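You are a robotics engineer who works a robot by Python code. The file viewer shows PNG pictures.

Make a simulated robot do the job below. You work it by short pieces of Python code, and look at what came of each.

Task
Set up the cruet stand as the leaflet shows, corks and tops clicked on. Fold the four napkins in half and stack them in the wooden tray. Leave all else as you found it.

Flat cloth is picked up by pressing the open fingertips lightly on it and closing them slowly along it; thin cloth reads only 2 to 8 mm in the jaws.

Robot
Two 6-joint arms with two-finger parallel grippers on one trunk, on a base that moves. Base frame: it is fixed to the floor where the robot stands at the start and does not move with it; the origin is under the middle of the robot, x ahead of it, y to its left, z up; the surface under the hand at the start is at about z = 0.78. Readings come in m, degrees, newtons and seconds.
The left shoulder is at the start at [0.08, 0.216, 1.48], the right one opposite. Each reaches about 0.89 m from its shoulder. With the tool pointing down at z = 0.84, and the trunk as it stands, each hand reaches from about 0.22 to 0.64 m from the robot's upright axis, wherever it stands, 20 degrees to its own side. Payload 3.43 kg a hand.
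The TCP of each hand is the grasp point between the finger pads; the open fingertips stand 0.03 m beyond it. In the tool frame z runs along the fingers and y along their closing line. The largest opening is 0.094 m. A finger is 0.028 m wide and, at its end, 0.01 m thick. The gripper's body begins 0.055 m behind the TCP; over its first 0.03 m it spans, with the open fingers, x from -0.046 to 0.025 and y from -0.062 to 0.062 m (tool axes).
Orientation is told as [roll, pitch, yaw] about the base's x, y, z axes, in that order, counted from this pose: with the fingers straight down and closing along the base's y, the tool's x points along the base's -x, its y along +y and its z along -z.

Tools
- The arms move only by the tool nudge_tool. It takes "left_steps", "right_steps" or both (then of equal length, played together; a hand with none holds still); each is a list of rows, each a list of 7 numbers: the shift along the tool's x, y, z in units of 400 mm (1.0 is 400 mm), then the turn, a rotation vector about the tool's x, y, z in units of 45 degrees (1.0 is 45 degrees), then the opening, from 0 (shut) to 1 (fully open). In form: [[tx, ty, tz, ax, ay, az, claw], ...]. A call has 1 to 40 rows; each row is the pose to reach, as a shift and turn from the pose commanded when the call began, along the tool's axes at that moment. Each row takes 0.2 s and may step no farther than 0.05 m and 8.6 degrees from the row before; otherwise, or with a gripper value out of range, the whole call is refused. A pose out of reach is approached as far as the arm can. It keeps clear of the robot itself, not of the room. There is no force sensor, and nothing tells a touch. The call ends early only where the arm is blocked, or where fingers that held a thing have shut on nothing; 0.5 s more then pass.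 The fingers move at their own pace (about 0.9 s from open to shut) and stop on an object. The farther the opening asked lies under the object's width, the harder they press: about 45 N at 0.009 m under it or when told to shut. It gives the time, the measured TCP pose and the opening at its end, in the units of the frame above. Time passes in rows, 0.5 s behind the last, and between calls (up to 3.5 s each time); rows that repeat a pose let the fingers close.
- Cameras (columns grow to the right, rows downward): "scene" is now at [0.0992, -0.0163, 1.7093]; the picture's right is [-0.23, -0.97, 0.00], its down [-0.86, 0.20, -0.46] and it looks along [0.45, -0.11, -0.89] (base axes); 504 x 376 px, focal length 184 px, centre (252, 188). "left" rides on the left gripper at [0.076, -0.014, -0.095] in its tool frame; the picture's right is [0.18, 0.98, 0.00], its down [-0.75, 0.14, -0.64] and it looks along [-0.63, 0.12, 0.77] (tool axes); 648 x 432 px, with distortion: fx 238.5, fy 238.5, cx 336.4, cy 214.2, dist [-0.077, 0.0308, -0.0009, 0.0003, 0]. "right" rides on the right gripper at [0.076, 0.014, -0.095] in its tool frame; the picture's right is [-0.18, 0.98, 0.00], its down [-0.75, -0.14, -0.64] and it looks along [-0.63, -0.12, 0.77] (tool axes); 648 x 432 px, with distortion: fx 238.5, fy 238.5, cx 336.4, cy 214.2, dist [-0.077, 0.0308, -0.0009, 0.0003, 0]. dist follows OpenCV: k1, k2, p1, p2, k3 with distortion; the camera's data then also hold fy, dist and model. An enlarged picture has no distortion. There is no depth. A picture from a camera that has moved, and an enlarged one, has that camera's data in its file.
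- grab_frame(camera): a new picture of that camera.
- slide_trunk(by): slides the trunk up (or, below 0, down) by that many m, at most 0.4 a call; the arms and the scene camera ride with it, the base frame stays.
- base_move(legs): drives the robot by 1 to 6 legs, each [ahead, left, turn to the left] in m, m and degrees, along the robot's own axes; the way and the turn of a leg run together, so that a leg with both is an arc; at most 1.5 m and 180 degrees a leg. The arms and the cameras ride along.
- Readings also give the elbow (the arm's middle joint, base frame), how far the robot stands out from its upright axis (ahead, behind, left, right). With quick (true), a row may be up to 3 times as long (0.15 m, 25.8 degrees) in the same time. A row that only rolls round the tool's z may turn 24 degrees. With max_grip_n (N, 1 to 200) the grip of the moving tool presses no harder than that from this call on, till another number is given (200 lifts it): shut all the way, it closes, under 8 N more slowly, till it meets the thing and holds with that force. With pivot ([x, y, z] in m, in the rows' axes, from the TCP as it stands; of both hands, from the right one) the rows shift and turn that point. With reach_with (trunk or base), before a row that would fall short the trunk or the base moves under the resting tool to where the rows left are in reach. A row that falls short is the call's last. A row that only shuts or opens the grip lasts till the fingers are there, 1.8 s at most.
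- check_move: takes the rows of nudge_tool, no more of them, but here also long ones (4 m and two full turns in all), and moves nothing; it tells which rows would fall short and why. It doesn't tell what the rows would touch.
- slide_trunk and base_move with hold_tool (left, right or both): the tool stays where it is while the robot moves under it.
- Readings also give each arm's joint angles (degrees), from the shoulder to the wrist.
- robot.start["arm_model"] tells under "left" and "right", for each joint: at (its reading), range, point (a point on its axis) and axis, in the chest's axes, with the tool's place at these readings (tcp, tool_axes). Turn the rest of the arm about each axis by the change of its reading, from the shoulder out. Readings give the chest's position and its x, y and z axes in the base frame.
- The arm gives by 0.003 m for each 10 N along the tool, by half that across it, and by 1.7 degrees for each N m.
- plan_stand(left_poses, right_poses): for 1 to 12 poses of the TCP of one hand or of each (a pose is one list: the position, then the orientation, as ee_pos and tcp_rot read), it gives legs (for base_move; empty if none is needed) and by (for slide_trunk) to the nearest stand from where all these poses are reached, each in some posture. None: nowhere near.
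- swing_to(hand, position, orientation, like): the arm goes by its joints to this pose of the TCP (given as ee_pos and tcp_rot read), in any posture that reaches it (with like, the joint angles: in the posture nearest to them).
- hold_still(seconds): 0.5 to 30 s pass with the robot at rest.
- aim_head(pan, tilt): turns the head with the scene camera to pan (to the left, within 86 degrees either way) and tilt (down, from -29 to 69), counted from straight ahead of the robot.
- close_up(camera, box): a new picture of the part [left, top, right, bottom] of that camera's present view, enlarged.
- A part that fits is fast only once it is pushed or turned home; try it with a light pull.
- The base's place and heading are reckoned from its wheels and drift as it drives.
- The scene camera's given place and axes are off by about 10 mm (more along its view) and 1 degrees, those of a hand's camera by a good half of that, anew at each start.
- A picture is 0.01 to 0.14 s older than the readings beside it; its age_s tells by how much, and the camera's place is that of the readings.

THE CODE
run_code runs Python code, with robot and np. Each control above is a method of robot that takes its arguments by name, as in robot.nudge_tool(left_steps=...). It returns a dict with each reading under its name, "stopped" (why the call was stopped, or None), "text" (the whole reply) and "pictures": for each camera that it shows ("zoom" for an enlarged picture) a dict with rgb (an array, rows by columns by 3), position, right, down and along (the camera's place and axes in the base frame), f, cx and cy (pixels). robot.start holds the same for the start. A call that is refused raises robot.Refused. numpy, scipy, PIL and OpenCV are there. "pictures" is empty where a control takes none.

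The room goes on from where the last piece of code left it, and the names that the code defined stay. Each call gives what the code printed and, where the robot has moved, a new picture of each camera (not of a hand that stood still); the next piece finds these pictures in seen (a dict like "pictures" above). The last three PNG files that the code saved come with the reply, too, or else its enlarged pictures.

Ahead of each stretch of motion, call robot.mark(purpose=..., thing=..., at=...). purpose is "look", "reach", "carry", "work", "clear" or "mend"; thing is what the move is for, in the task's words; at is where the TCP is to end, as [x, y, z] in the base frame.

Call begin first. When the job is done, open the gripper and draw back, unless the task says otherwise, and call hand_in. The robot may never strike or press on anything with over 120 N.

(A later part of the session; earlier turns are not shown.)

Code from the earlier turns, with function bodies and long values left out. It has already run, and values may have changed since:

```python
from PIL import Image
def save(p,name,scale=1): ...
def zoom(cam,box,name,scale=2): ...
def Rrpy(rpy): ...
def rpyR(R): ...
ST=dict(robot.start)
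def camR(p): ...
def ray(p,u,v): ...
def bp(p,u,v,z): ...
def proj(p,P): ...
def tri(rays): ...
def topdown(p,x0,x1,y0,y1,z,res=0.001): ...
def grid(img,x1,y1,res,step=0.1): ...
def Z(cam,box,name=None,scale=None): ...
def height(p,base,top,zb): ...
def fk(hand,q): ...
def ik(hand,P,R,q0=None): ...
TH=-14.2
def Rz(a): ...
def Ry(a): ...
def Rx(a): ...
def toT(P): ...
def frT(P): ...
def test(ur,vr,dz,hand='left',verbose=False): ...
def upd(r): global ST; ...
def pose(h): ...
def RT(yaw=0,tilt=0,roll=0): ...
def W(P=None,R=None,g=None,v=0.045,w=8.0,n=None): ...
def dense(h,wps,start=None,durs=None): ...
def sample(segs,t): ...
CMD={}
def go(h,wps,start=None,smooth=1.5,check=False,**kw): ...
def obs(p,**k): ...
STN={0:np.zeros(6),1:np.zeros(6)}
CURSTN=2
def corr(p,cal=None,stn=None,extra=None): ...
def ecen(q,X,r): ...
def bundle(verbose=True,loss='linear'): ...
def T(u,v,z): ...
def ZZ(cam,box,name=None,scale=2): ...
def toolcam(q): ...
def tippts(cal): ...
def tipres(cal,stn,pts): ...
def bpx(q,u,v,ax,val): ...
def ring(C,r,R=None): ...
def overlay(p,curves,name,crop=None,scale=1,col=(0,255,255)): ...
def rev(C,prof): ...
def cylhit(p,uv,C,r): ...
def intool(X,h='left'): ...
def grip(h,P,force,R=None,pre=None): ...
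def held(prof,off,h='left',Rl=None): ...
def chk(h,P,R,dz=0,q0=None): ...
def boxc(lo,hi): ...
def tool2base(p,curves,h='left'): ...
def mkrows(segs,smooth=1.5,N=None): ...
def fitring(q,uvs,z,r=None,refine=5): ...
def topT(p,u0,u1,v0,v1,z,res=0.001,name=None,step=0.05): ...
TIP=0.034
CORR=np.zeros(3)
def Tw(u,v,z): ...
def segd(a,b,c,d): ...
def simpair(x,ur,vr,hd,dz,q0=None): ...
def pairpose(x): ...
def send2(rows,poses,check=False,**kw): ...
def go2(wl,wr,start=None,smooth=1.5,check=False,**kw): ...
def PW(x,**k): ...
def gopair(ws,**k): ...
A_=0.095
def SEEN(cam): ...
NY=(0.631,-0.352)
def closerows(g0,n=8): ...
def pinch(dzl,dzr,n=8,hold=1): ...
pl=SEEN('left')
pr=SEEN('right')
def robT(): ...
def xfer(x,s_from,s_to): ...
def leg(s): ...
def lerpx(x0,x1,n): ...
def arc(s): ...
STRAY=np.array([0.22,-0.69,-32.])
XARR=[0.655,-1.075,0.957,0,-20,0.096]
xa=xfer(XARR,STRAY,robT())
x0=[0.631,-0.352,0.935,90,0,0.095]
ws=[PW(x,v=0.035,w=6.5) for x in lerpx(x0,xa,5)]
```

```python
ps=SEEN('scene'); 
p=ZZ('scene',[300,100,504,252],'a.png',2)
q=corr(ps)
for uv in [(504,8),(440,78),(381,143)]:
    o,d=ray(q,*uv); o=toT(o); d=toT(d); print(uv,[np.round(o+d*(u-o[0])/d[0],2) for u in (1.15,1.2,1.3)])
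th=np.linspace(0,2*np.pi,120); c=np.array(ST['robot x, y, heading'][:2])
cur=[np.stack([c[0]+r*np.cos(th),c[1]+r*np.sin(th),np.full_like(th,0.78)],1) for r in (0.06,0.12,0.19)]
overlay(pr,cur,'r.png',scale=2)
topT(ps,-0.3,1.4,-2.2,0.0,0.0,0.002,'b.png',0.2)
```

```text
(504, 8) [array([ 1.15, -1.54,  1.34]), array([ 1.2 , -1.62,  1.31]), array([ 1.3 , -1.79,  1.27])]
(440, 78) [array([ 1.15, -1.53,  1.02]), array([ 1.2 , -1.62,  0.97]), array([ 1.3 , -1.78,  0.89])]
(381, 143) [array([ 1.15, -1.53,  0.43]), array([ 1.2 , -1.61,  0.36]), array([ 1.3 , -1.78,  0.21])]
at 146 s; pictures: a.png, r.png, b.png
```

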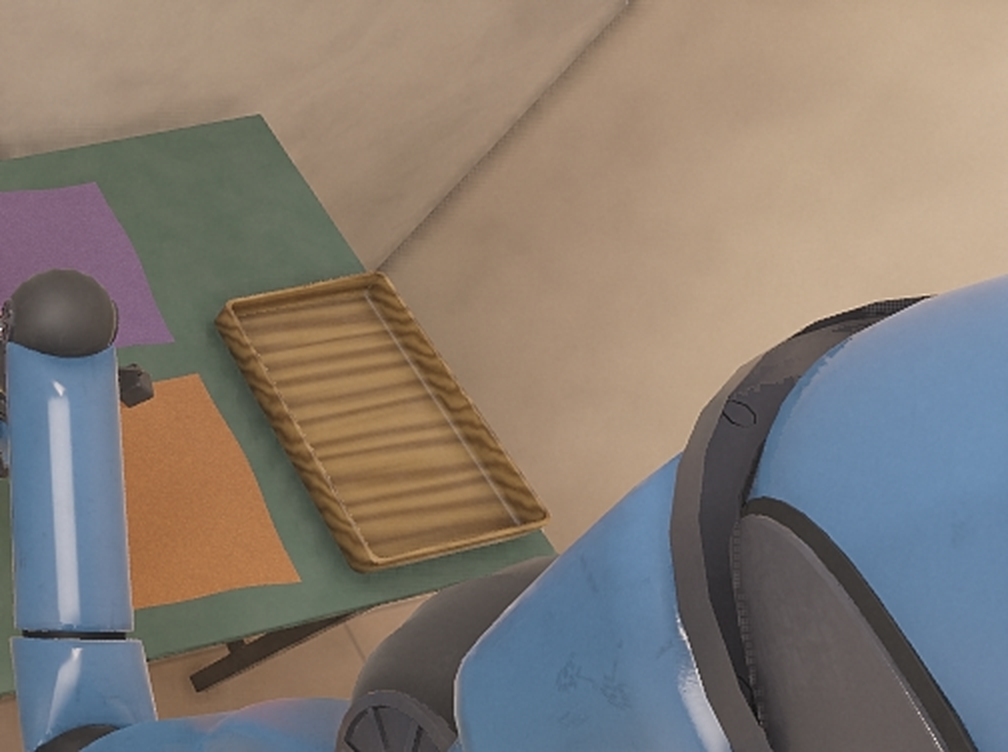

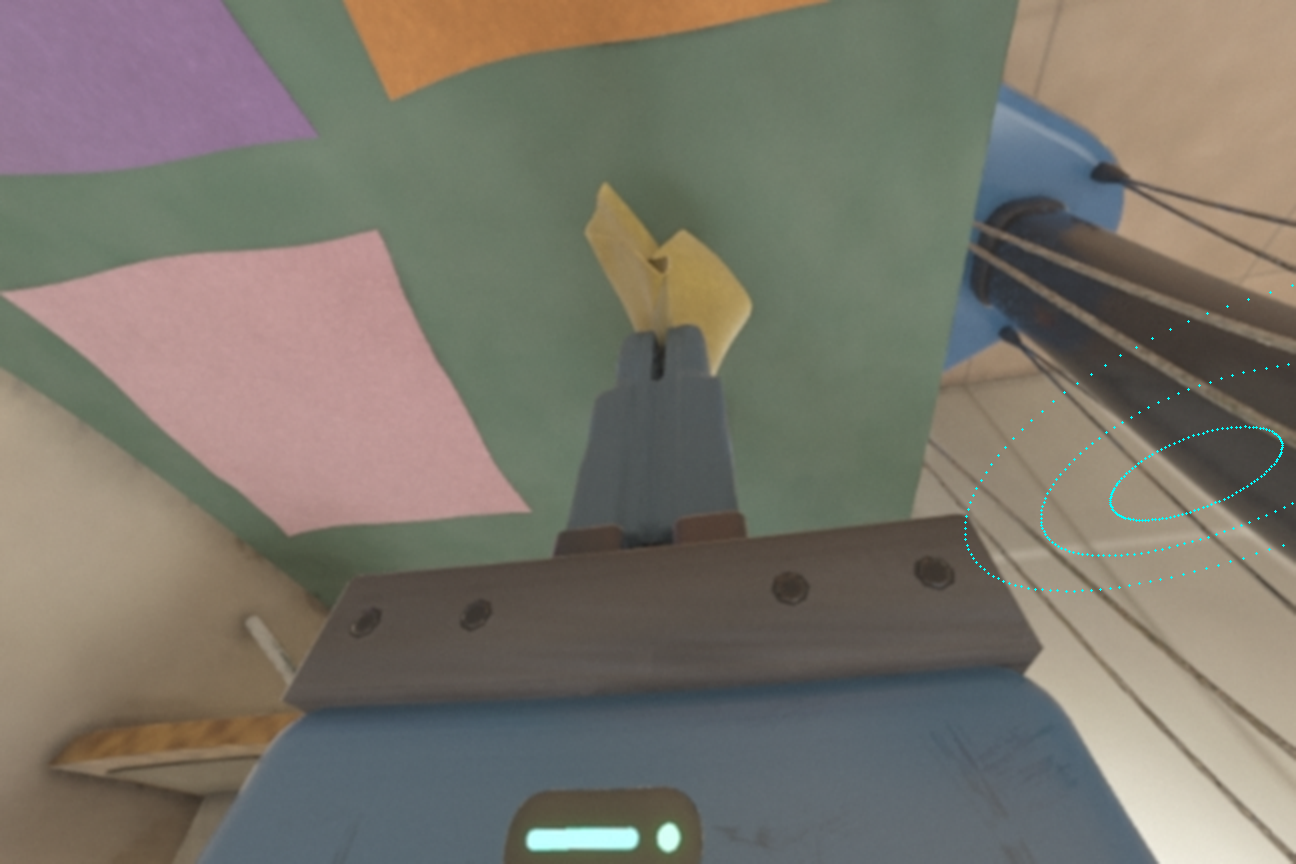

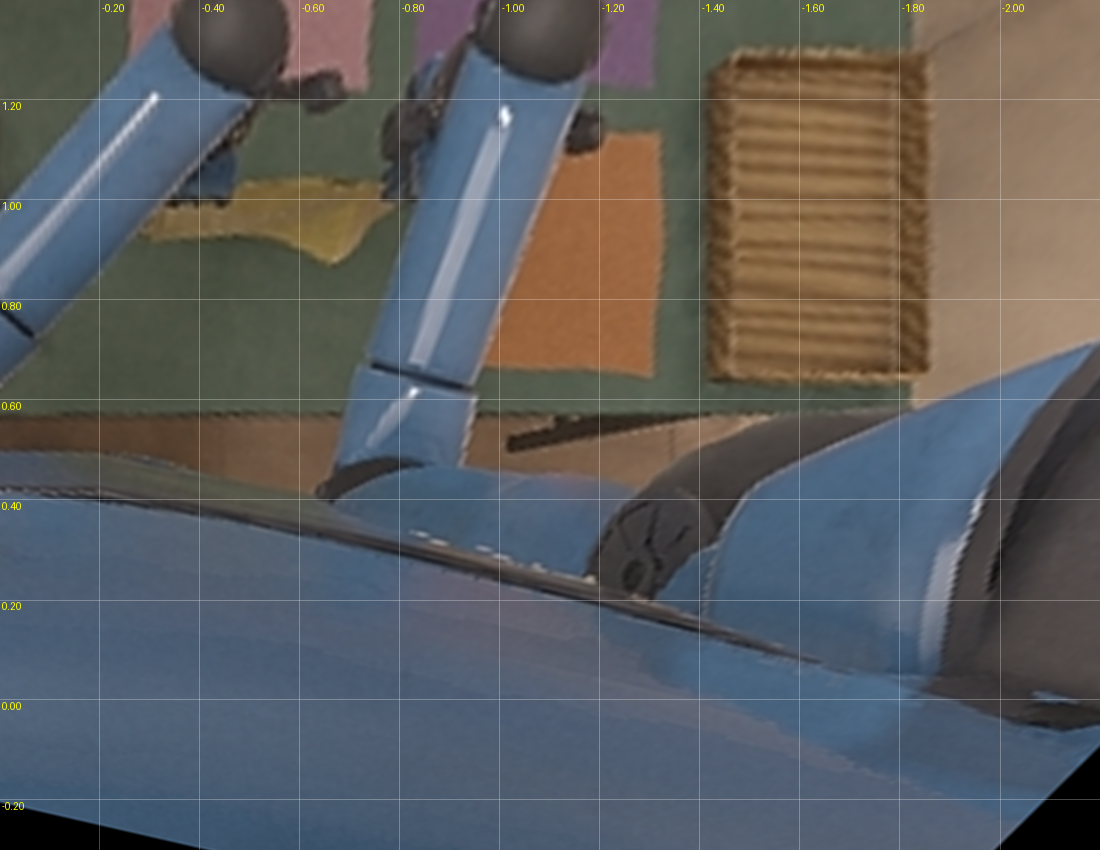

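```python
robot.mark(purpose='carry',thing='yellow napkin',at=[float(x) for x in Tw(0.655,-0.90,0.83)])
gopair(ws,start=dict(CMD),smooth=2.5)
def drive(s,**kw):
    L=leg(s); r=upd(robot.base_move(legs=[L],**kw)); print('leg',np.round(L,3),'->',np.round(robT(),3),'t',ST['clock'],ST['left_opening'],ST['right_opening'])
    for h in ('left','right'): CMD[h]=pose(h)
    return r
if min(ST['left_opening'],ST['right_opening'])>0.0008 and not ST.get('stopped'):
    r=drive(STRAY); print(r['text'][:300])
```

```text
left 13 T [ 0.8673 -0.1903  0.9902] err [-0.7 -0.4  1.3] rot [-20.2, -0.2, 17.1] open 0.002 q [-19.9, 36.6, 0.0, 55.1, 12.6, -75.8, 50.3]
right 13 T [ 0.7057 -0.2905  0.9894] err [ 1.4 -0.3  0.5] rot [-19.9, -0.4, 17.4] open 0.0023 q [-20.3, 6.8, 0.0, 100.3, -19.9, -101.8, -16.8]
t 149.5 chest z 1.4798
STOPPED: stopped in leg 1: the robot was blocked (the scanner: something stands in the base's way); the commanded pose is now the measured one
leg [  0.153  -0.526 -31.5  ] -> [  0.227  -0.656 -30.2  ] t 157.0 0.002 0.0023
clock: 157.0
left_ee_pos: [0.5001, -1.1694, 0.9899]
left_tcp_rot: [-20.2, -0.2, -12.3]
left_opening: 0.002
left_joint angles: [-19.9, 36.4, 0.0, 55.3, 12.6, -75.8, 50.4]
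left_elbow: [0.375, -0.813, 1.21]
right_ee_pos: [0.3143, -1.1303, 0.9896]
right_tcp_rot: [-19.7, -0.1, -12.0]
right_opening: 0.002
at 157 s; pictures: scene, right, left
```

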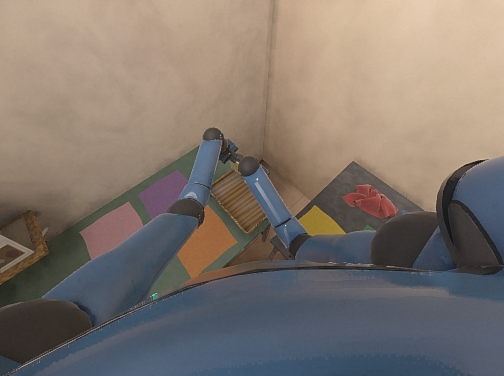

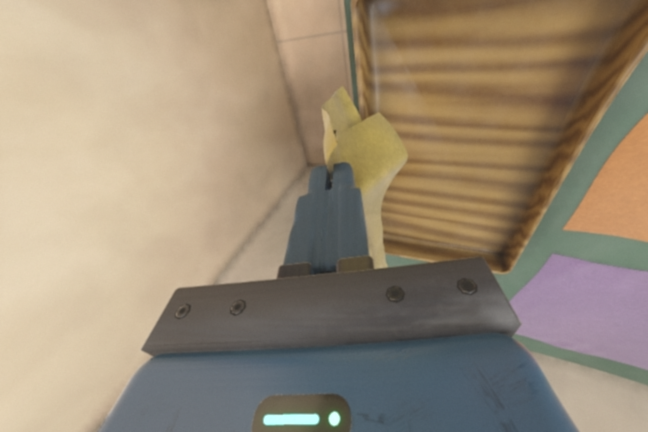

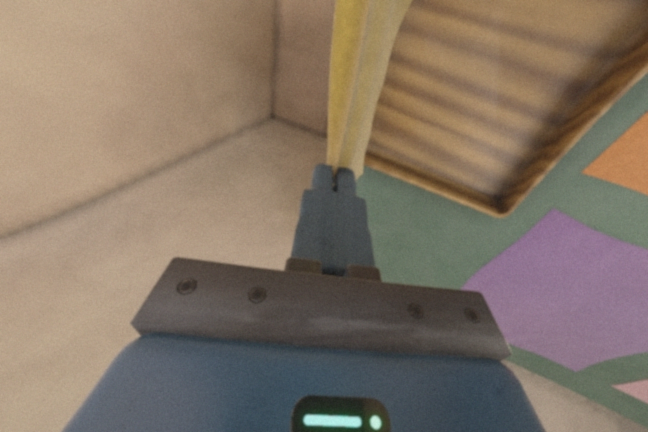

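```python
print(r['text'])
CURSTN=3
ps=SEEN('scene'); pl=SEEN('left'); pr=SEEN('right')
pz=ZZ('scene',[250,130,440,272],'a.png',2)
pz2=ZZ('scene',[140,140,320,275],'b.png',2)
topT(ps,-0.4,1.3,-2.0,-0.1,0.778,0.002,'c.png',0.1)
```

```text
clock: 157.0
left_ee_pos: [0.5001, -1.1694, 0.9899]
left_tcp_rot: [-20.2, -0.2, -12.3]
left_opening: 0.002
left_joint angles: [-19.9, 36.4, 0.0, 55.3, 12.6, -75.8, 50.4]
left_elbow: [0.375, -0.813, 1.21]
right_ee_pos: [0.3143, -1.1303, 0.9896]
right_tcp_rot: [-19.7, -0.1, -12.0]
right_opening: 0.0023
right_joint angles: [-20.3, 6.9, 0.0, 100.2, -19.7, -102.1, -17.0]
right_elbow: [0.041, -0.935, 1.125]
trunk travel left (down, up): [-0.811, 0.029]
robot x, y, heading: [0.0593, -0.6918, -44.4]
stands out: [0.68, 0.4, 0.38, 0.35]
chest position: [0.0609, -0.6919, 1.4798]
chest axes: [[0.7162, -0.6979, -0.0003], [0.6979, 0.7162, 0.0], [0.0002, -0.0002, 1.0]]
head pan, tilt: [-13.3, 62.4]
stopped in leg 1: the robot was blocked (the scanner: something stands in the base's way); the commanded pose is now the measured one
at 157 s; pictures: a.png, b.png, c.png
```

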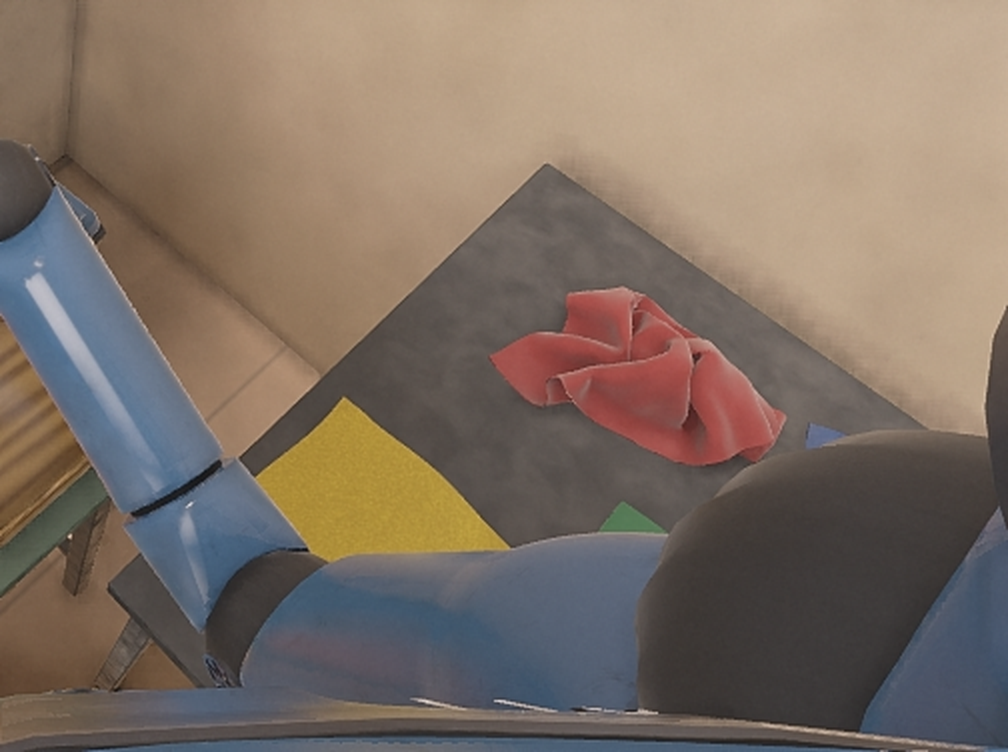

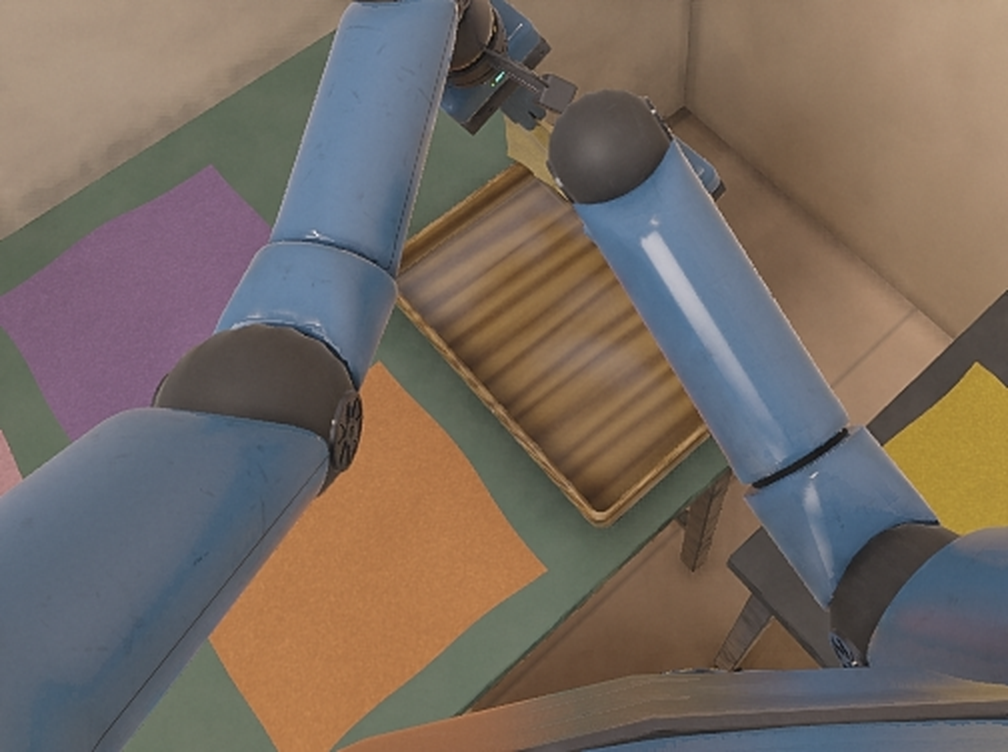

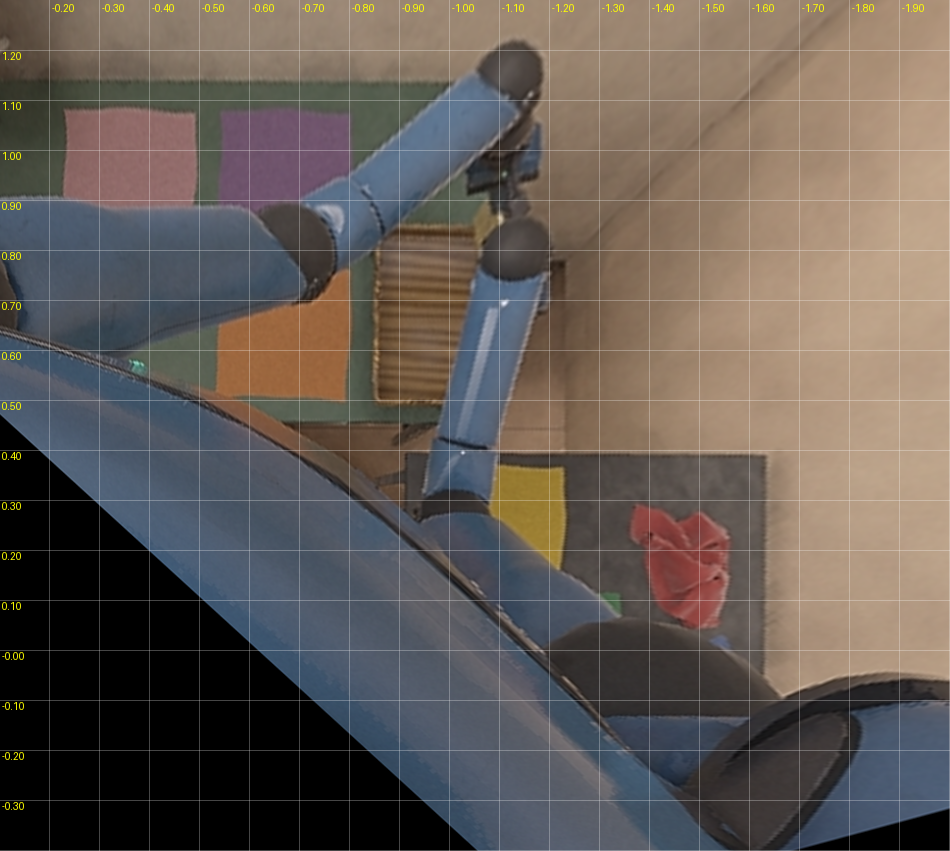

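```python
ims=[]
for p in (pz2,pl,pr):
    topT(p,0.42,0.9,-1.12,-0.78,0.813,0.0007,'t.png',0.05); ims.append(Image.open('t.png').copy())
def hcat(ims,name):
    im=Image.new('RGB',(sum(i.width for i in ims),max(i.height for i in ims))); x=0
    for i in ims: im.paste(i,(x,0)); x+=i.width
    im.save(name)
hcat(ims,'a.png')
import os; os.remove('t.png')
Image.fromarray(pr['rgb']).resize((1296,864),Image.LANCZOS).save('r.png')
print(robT(),[toT(pose(h)[0]+TIP*pose(h)[1][:,2]) for h in ('left','right')])
```

```text
[  0.2272  -0.6561 -30.2   ] [array([ 0.7722, -1.0227,  0.958 ]), array([ 0.5825, -1.0301,  0.9576])]
at 157 s; pictures: a.png, r.png
```

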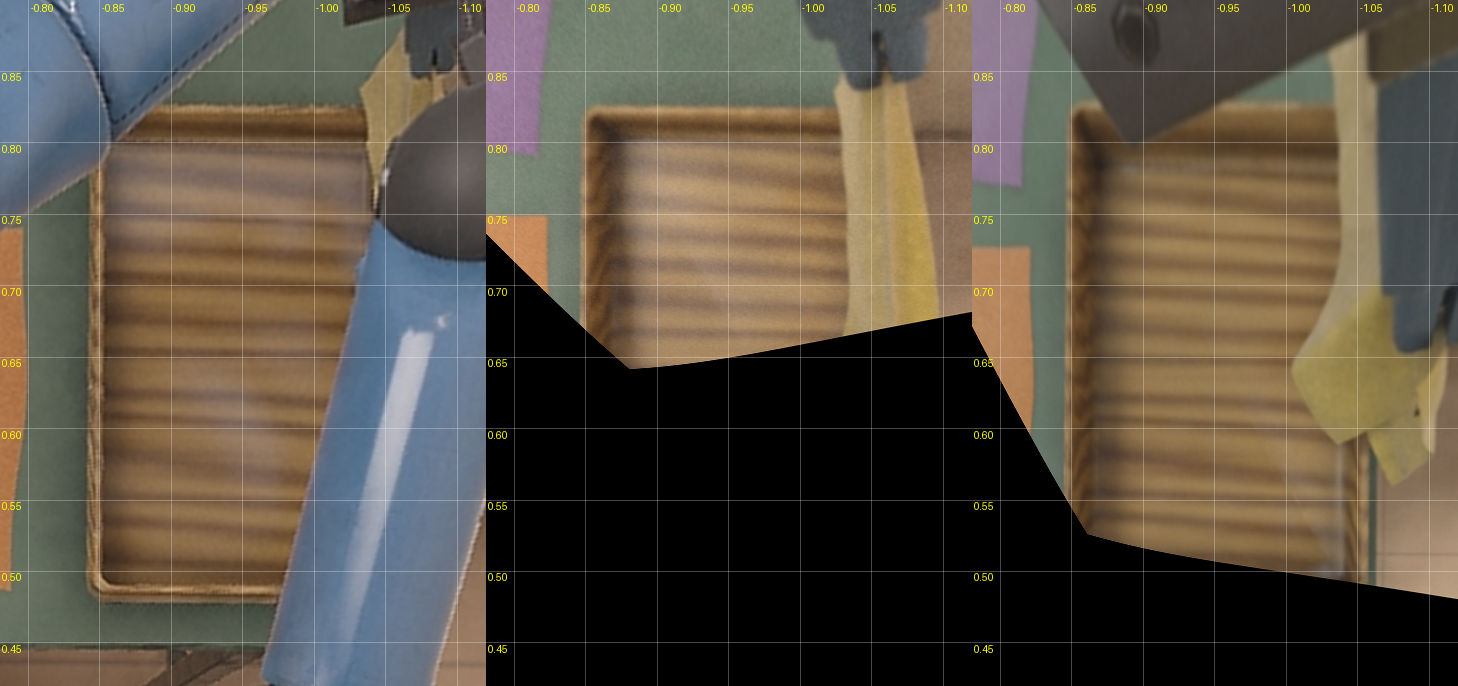

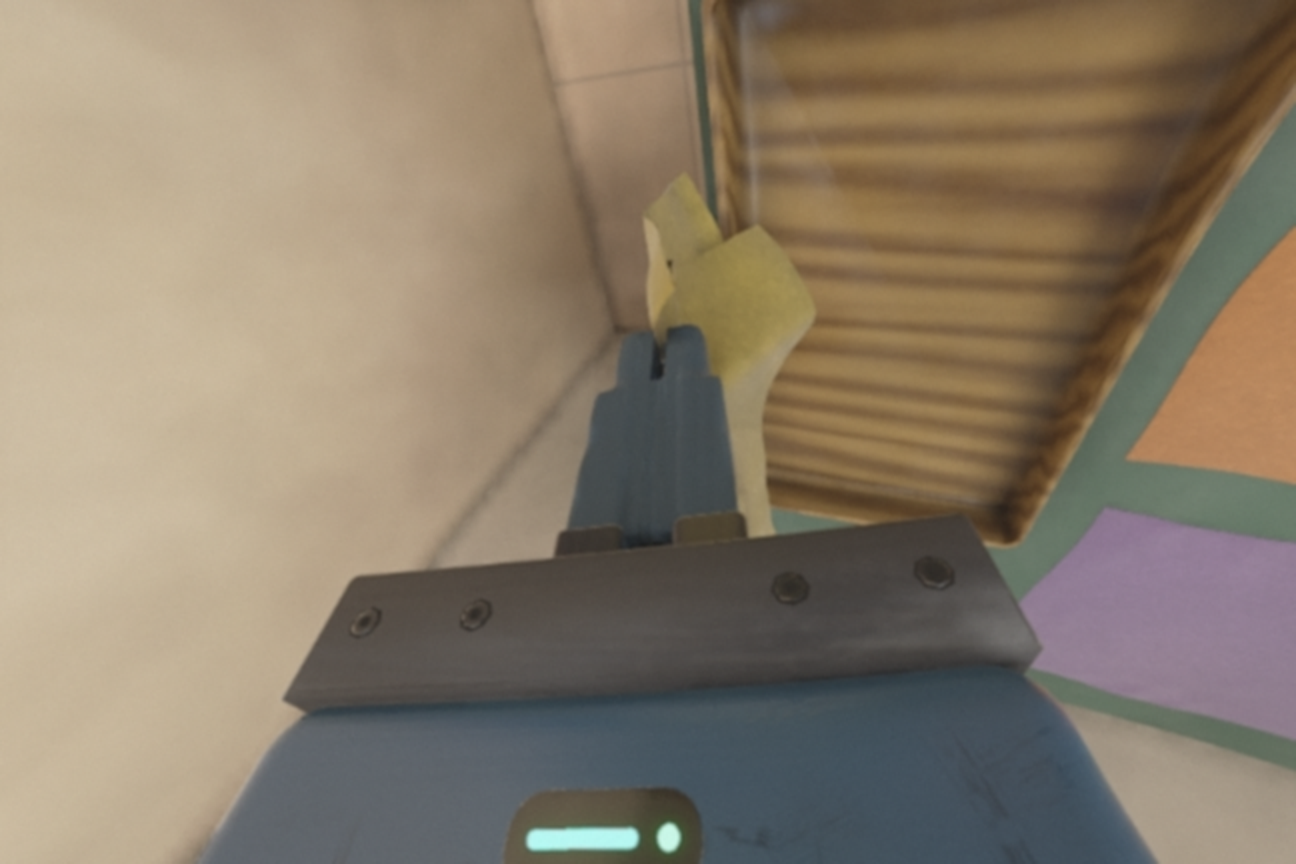

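```python
CORR[:]=[0,0,0]
uc=0.654
LAY=[[uc,-1.096,0.948,0,-25,0.096],[uc,-1.094,0.900,0,-30,0.096],[uc,-1.05,0.868,0,-32,0.096],[uc,-0.99,0.842,0,-32,0.096],[uc,-0.935,0.815,0,-31,0.096],[uc,-0.897,0.801,0,-30,0.096]]
for x in LAY+[[uc,-0.875,0.84,0,-28,0.096],[uc,-0.87,0.90,0,-20,0.096]]: print(x,simpair(x,*robT(),0))
vs=[0.03,0.022,0.02,0.02,0.018,0.014]
ws=[PW(x,v=v,w=5) for x,v in zip(LAY,vs)]
gopair(ws,check=True,smooth=2)
```

```text
[0.654, -1.096, 0.948, 0, -25, 0.096] ({'left': ([-24, 47, 0, 32, 17, -60, 49], 0.0, np.float64(30.2)), 'right': ([-13, 5, 0, 99, -24, -96, -21], 0.0, np.float64(19.1))}, np.float64(0.16), [np.float64(1.26), np.float64(1.12)])
[0.654, -1.094, 0.9, 0, -30, 0.096] ({'left': ([-23, 51, 0, 12, 26, -41, 37], 4.1, np.float64(10.5)), 'right': ([-16, 4, 0, 90, -29, -87, -14], 0.0, np.float64(28.3))}, np.float64(0.165), [np.float64(1.28), np.float64(1.12)])
[0.654, -1.05, 0.868, 0, -32, 0.096] ({'left': ([-20, 39, 0, 29, 28, -46, 35], 0.0, np.float64(27.3)), 'right': ([-24, 3, 0, 85, -32, -85, -4], 0.0, np.float64(30.3))}, np.float64(0.159), [np.float64(1.22), np.float64(1.12)])
[0.654, -0.99, 0.842, 0, -32, 0.096] ({'left': ([-15, 28, 0, 44, 28, -51, 32], 0.0, np.float64(41.8)), 'right': ([-33, 4, 0, 79, -32, -86, 6], 0.0, np.float64(29.5))}, np.float64(0.148), [np.float64(1.18), np.float64(1.12)])
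[0.654, -0.935, 0.815, 0, -31, 0.096] ({'left': ([-11, 22, 0, 49, 29, -53, 27], 0.0, np.float64(46.9)), 'right': ([-41, 6, 0, 72, -31, -85, 16], 0.0, np.float64(30.0))}, np.float64(0.141), [np.float64(1.16), np.float64(1.12)])
[0.654, -0.897, 0.801, 0, -30, 0.096] ({'left': ([-8, 18, 0, 52, 29, -55, 24], 0.0, np.float64(50.3)), 'right': ([-46, 8, 0, 67, -29, -85, 21], 0.0, np.float64(30.4))}, np.float64(0.135), [np.float64(1.15), np.float64(1.13)])
[0.654, -0.875, 0.84, 0, -28, 0.096] ({'left': ([-6, 13, 0, 68, 25, -66, 29], 0.0, np.float64(49.2)), 'right': ([-48, 7, 0, 77, -27, -92, 19], 0.0, np.float64(22.6))}, np.float64(0.121), [np.float64(1.14), np.float64(1.12)])
[0.654, -0.87, 0.9, 0, -20, 0.096] ({'left': ([-9, 14, 0, 80, 16, -82, 38], 0.0, np.float64(33.3)), 'right': ([-45, 4, 0, 93, -20, -102, 11], 0.0, np.float64(13.3))}, np.float64(0.121), [np.float64(1.14), np.float64(1.12)])
20 every row is in reach
at 157 s; pictures: scene
```

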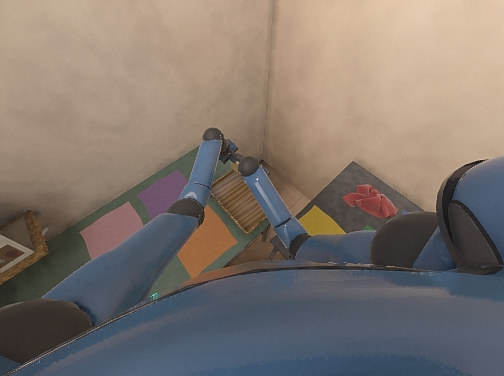

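```python
LAY=[[uc,-1.094,0.948,0,-29,0.096],[uc,-1.088,0.905,0,-34,0.096],[uc,-1.05,0.870,0,-33,0.096],[uc,-0.99,0.842,0,-32,0.096],[uc,-0.935,0.815,0,-31,0.096],[uc,-0.899,0.802,0,-30,0.096]]
for x in LAY[:2]: print(x,simpair(x,*robT(),0))
ws=[PW(x,v=v,w=5) for x,v in zip(LAY,vs)]
robot.mark(purpose='carry',thing='yellow napkin',at=[float(x) for x in pairpose(LAY[-1])['right'][0]])
gopair(ws,smooth=2)
pl=SEEN('left'); pr=SEEN('right')
pz=ZZ('scene',[190,140,310,240],'a.png',2)
```

```text
[0.654, -1.094, 0.948, 0, -29, 0.096] ({'left': ([-23, 43, 0, 39, 20, -59, 47], 0.0, np.float64(37.2)), 'right': ([-16, 4, 0, 99, -28, -95, -19], 0.0, np.float64(20.5))}, np.float64(0.157), [np.float64(1.24), np.float64(1.12)])
[0.654, -1.088, 0.905, 0, -34, 0.096] ({'left': ([-22, 43, 0, 28, 28, -47, 37], 0.0, np.float64(26.3)), 'right': ([-19, 3, 0, 90, -33, -87, -11], 0.0, np.float64(28.2))}, np.float64(0.16), [np.float64(1.24), np.float64(1.12)])
left 19 T [ 0.7495 -0.8818  0.8315] err [-0.5  0.2  0.1] rot [-29.9, 0.4, -14.3] open 0.002 q [-8.0, 18.5, 0.0, 52.4, 28.8, -55.3, 24.7]
right 19 T [ 0.5587 -0.8823  0.8314] err [ 0.7 -0.3 -0. ] rot [-30.3, 0.1, -14.1] open 0.0023 q [-45.7, 7.8, 0.0, 67.3, -29.2, -84.9, 20.8]
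t 161.2 chest z 1.4798
at 161 s; pictures: scene, right, left, a.png
```

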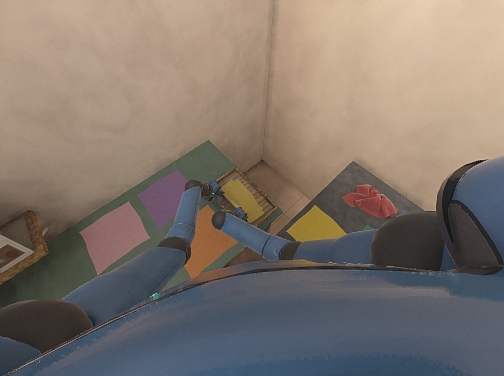

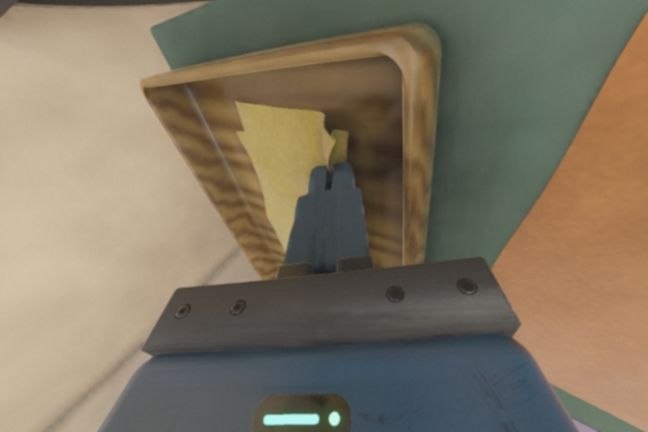

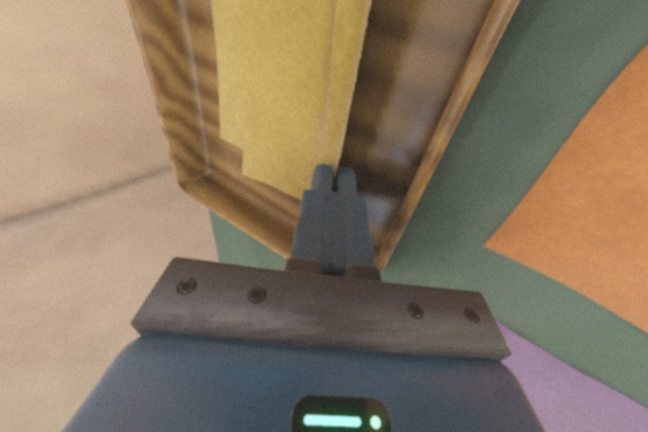

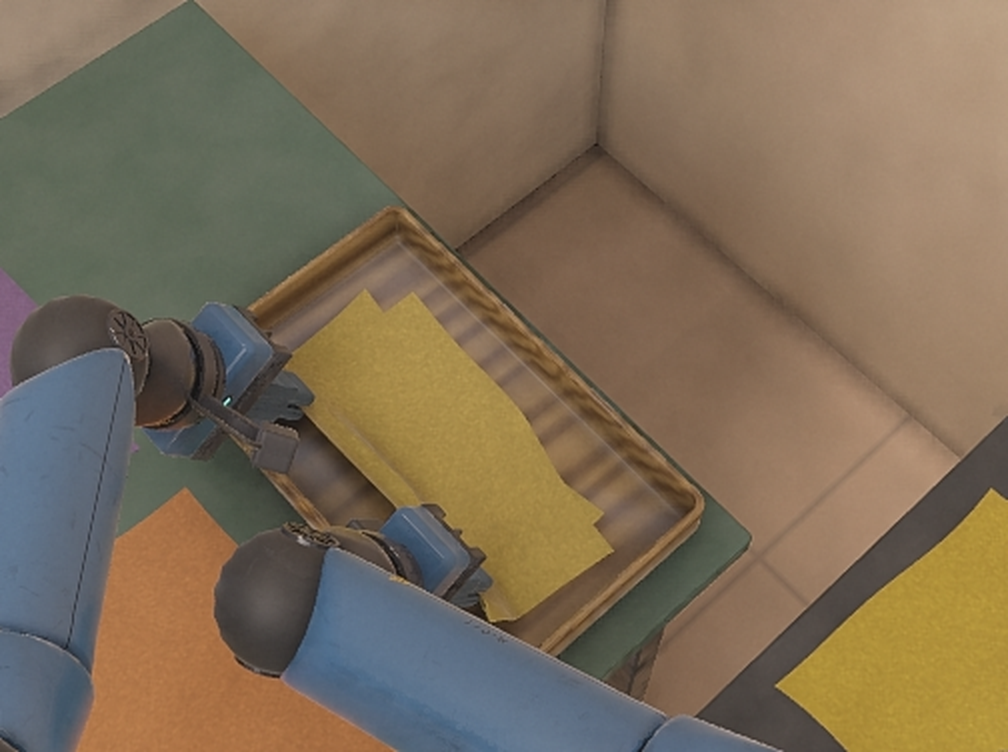

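```python
pz=ZZ('scene',[210,165,290,225],None,2)
topT(pz,0.47,0.84,-1.07,-0.83,0.787,0.0004,'a.png',0.02)
zr=ZZ('right',[200,70,400,220],'r.png',2)
zl=ZZ('left',[170,20,410,220],'l.png',2)
```

```text
at 161 s; pictures: a.png, r.png, l.png
```

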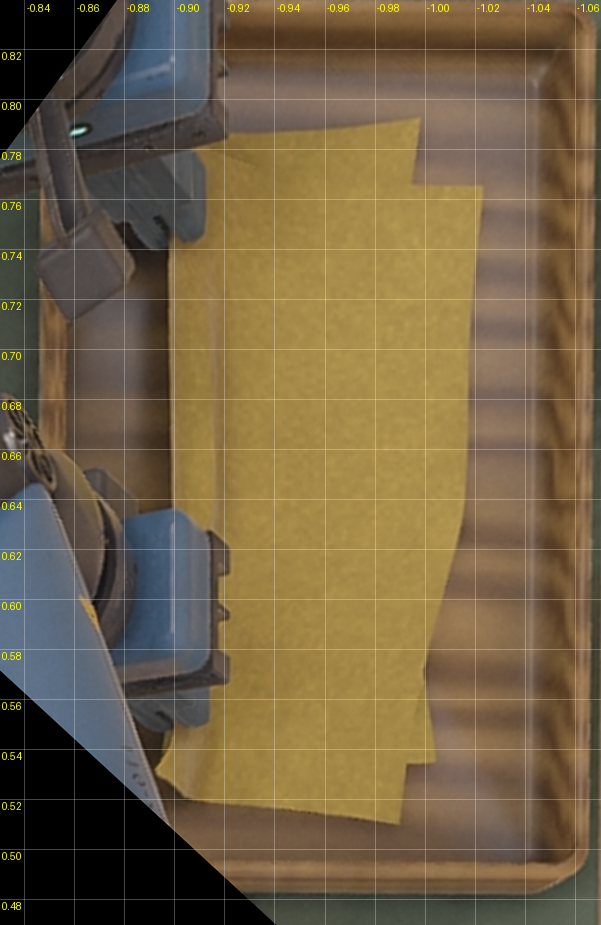

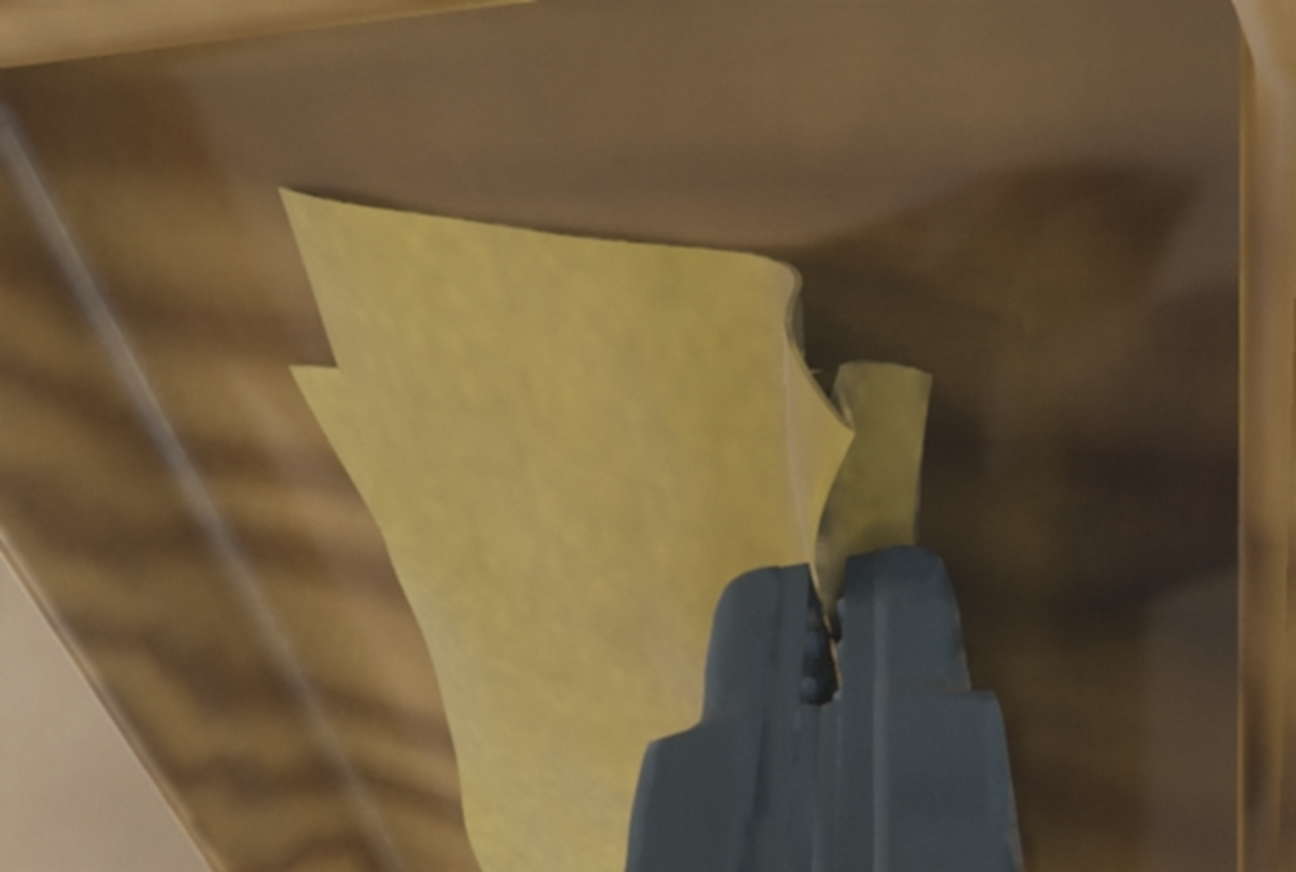

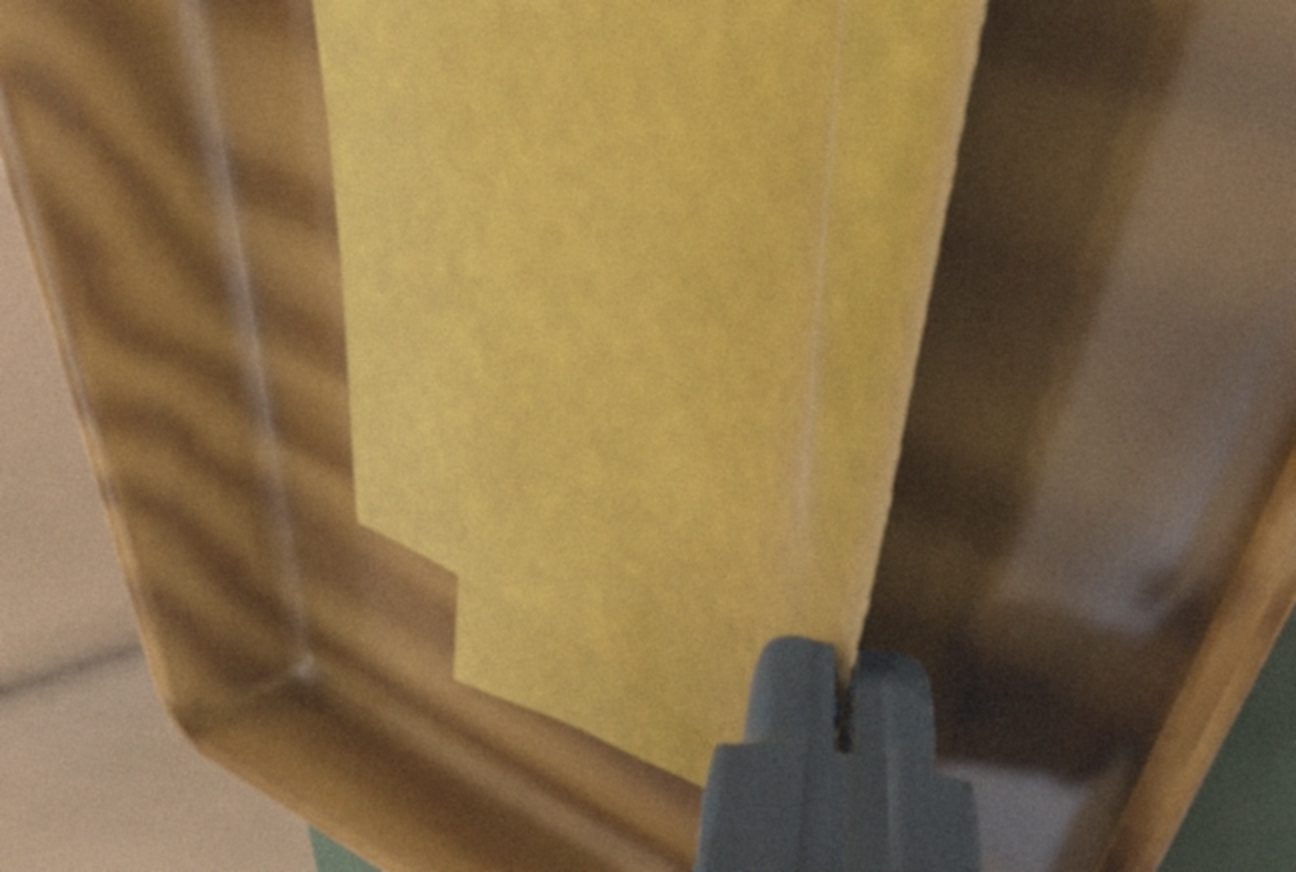

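```python
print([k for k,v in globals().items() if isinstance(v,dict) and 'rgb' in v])
xl=LAY[-1]
x2=[uc,-0.880,0.838,0,-28,0.096]
robot.mark(purpose='clear',thing='yellow napkin',at=[float(x) for x in pairpose(x2)['right'][0]])
ws=[PW([uc,-0.898,0.803,0,-30,0.096],g=0.02,n=1),PW([uc,-0.897,0.805,0,-30,0.096],g=0.02,n=3),PW(x2,g=0.02,v=0.012)]
gopair(ws,start=dict(CMD),smooth=1)
pl=SEEN('left'); pr=SEEN('right')
pz=ZZ('scene',[210,165,290,225],None,2)
topT(pz,0.47,0.84,-1.07,-0.83,0.787,0.0004,'a.png',0.02)
zr=ZZ('right',[200,70,400,220],'r.png',2)
zl=ZZ('left',[170,20,410,220],'l.png',2)
```

```text
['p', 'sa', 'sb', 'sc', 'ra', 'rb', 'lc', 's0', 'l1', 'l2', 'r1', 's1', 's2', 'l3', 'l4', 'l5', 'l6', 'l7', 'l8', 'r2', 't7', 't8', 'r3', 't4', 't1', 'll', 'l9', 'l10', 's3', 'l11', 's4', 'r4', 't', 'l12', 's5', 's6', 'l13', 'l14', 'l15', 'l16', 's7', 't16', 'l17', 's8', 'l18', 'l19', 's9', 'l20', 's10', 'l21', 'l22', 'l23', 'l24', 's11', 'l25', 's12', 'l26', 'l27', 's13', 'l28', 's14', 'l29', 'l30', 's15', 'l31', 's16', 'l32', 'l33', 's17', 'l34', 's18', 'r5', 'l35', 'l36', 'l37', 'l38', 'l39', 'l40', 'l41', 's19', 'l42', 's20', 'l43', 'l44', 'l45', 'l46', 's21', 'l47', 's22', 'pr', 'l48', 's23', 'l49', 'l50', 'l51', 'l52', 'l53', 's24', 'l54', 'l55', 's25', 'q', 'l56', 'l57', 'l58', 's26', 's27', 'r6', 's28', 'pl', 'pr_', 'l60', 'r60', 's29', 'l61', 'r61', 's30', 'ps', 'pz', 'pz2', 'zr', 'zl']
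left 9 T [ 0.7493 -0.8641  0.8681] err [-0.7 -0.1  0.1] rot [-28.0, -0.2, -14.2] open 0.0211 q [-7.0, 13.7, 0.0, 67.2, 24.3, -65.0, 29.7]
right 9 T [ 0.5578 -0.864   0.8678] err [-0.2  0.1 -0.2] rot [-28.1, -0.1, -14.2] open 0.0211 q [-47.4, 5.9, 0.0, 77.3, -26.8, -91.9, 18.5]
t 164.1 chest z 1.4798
at 164 s; pictures: scene, right, left, a.png, r.png, l.png
```

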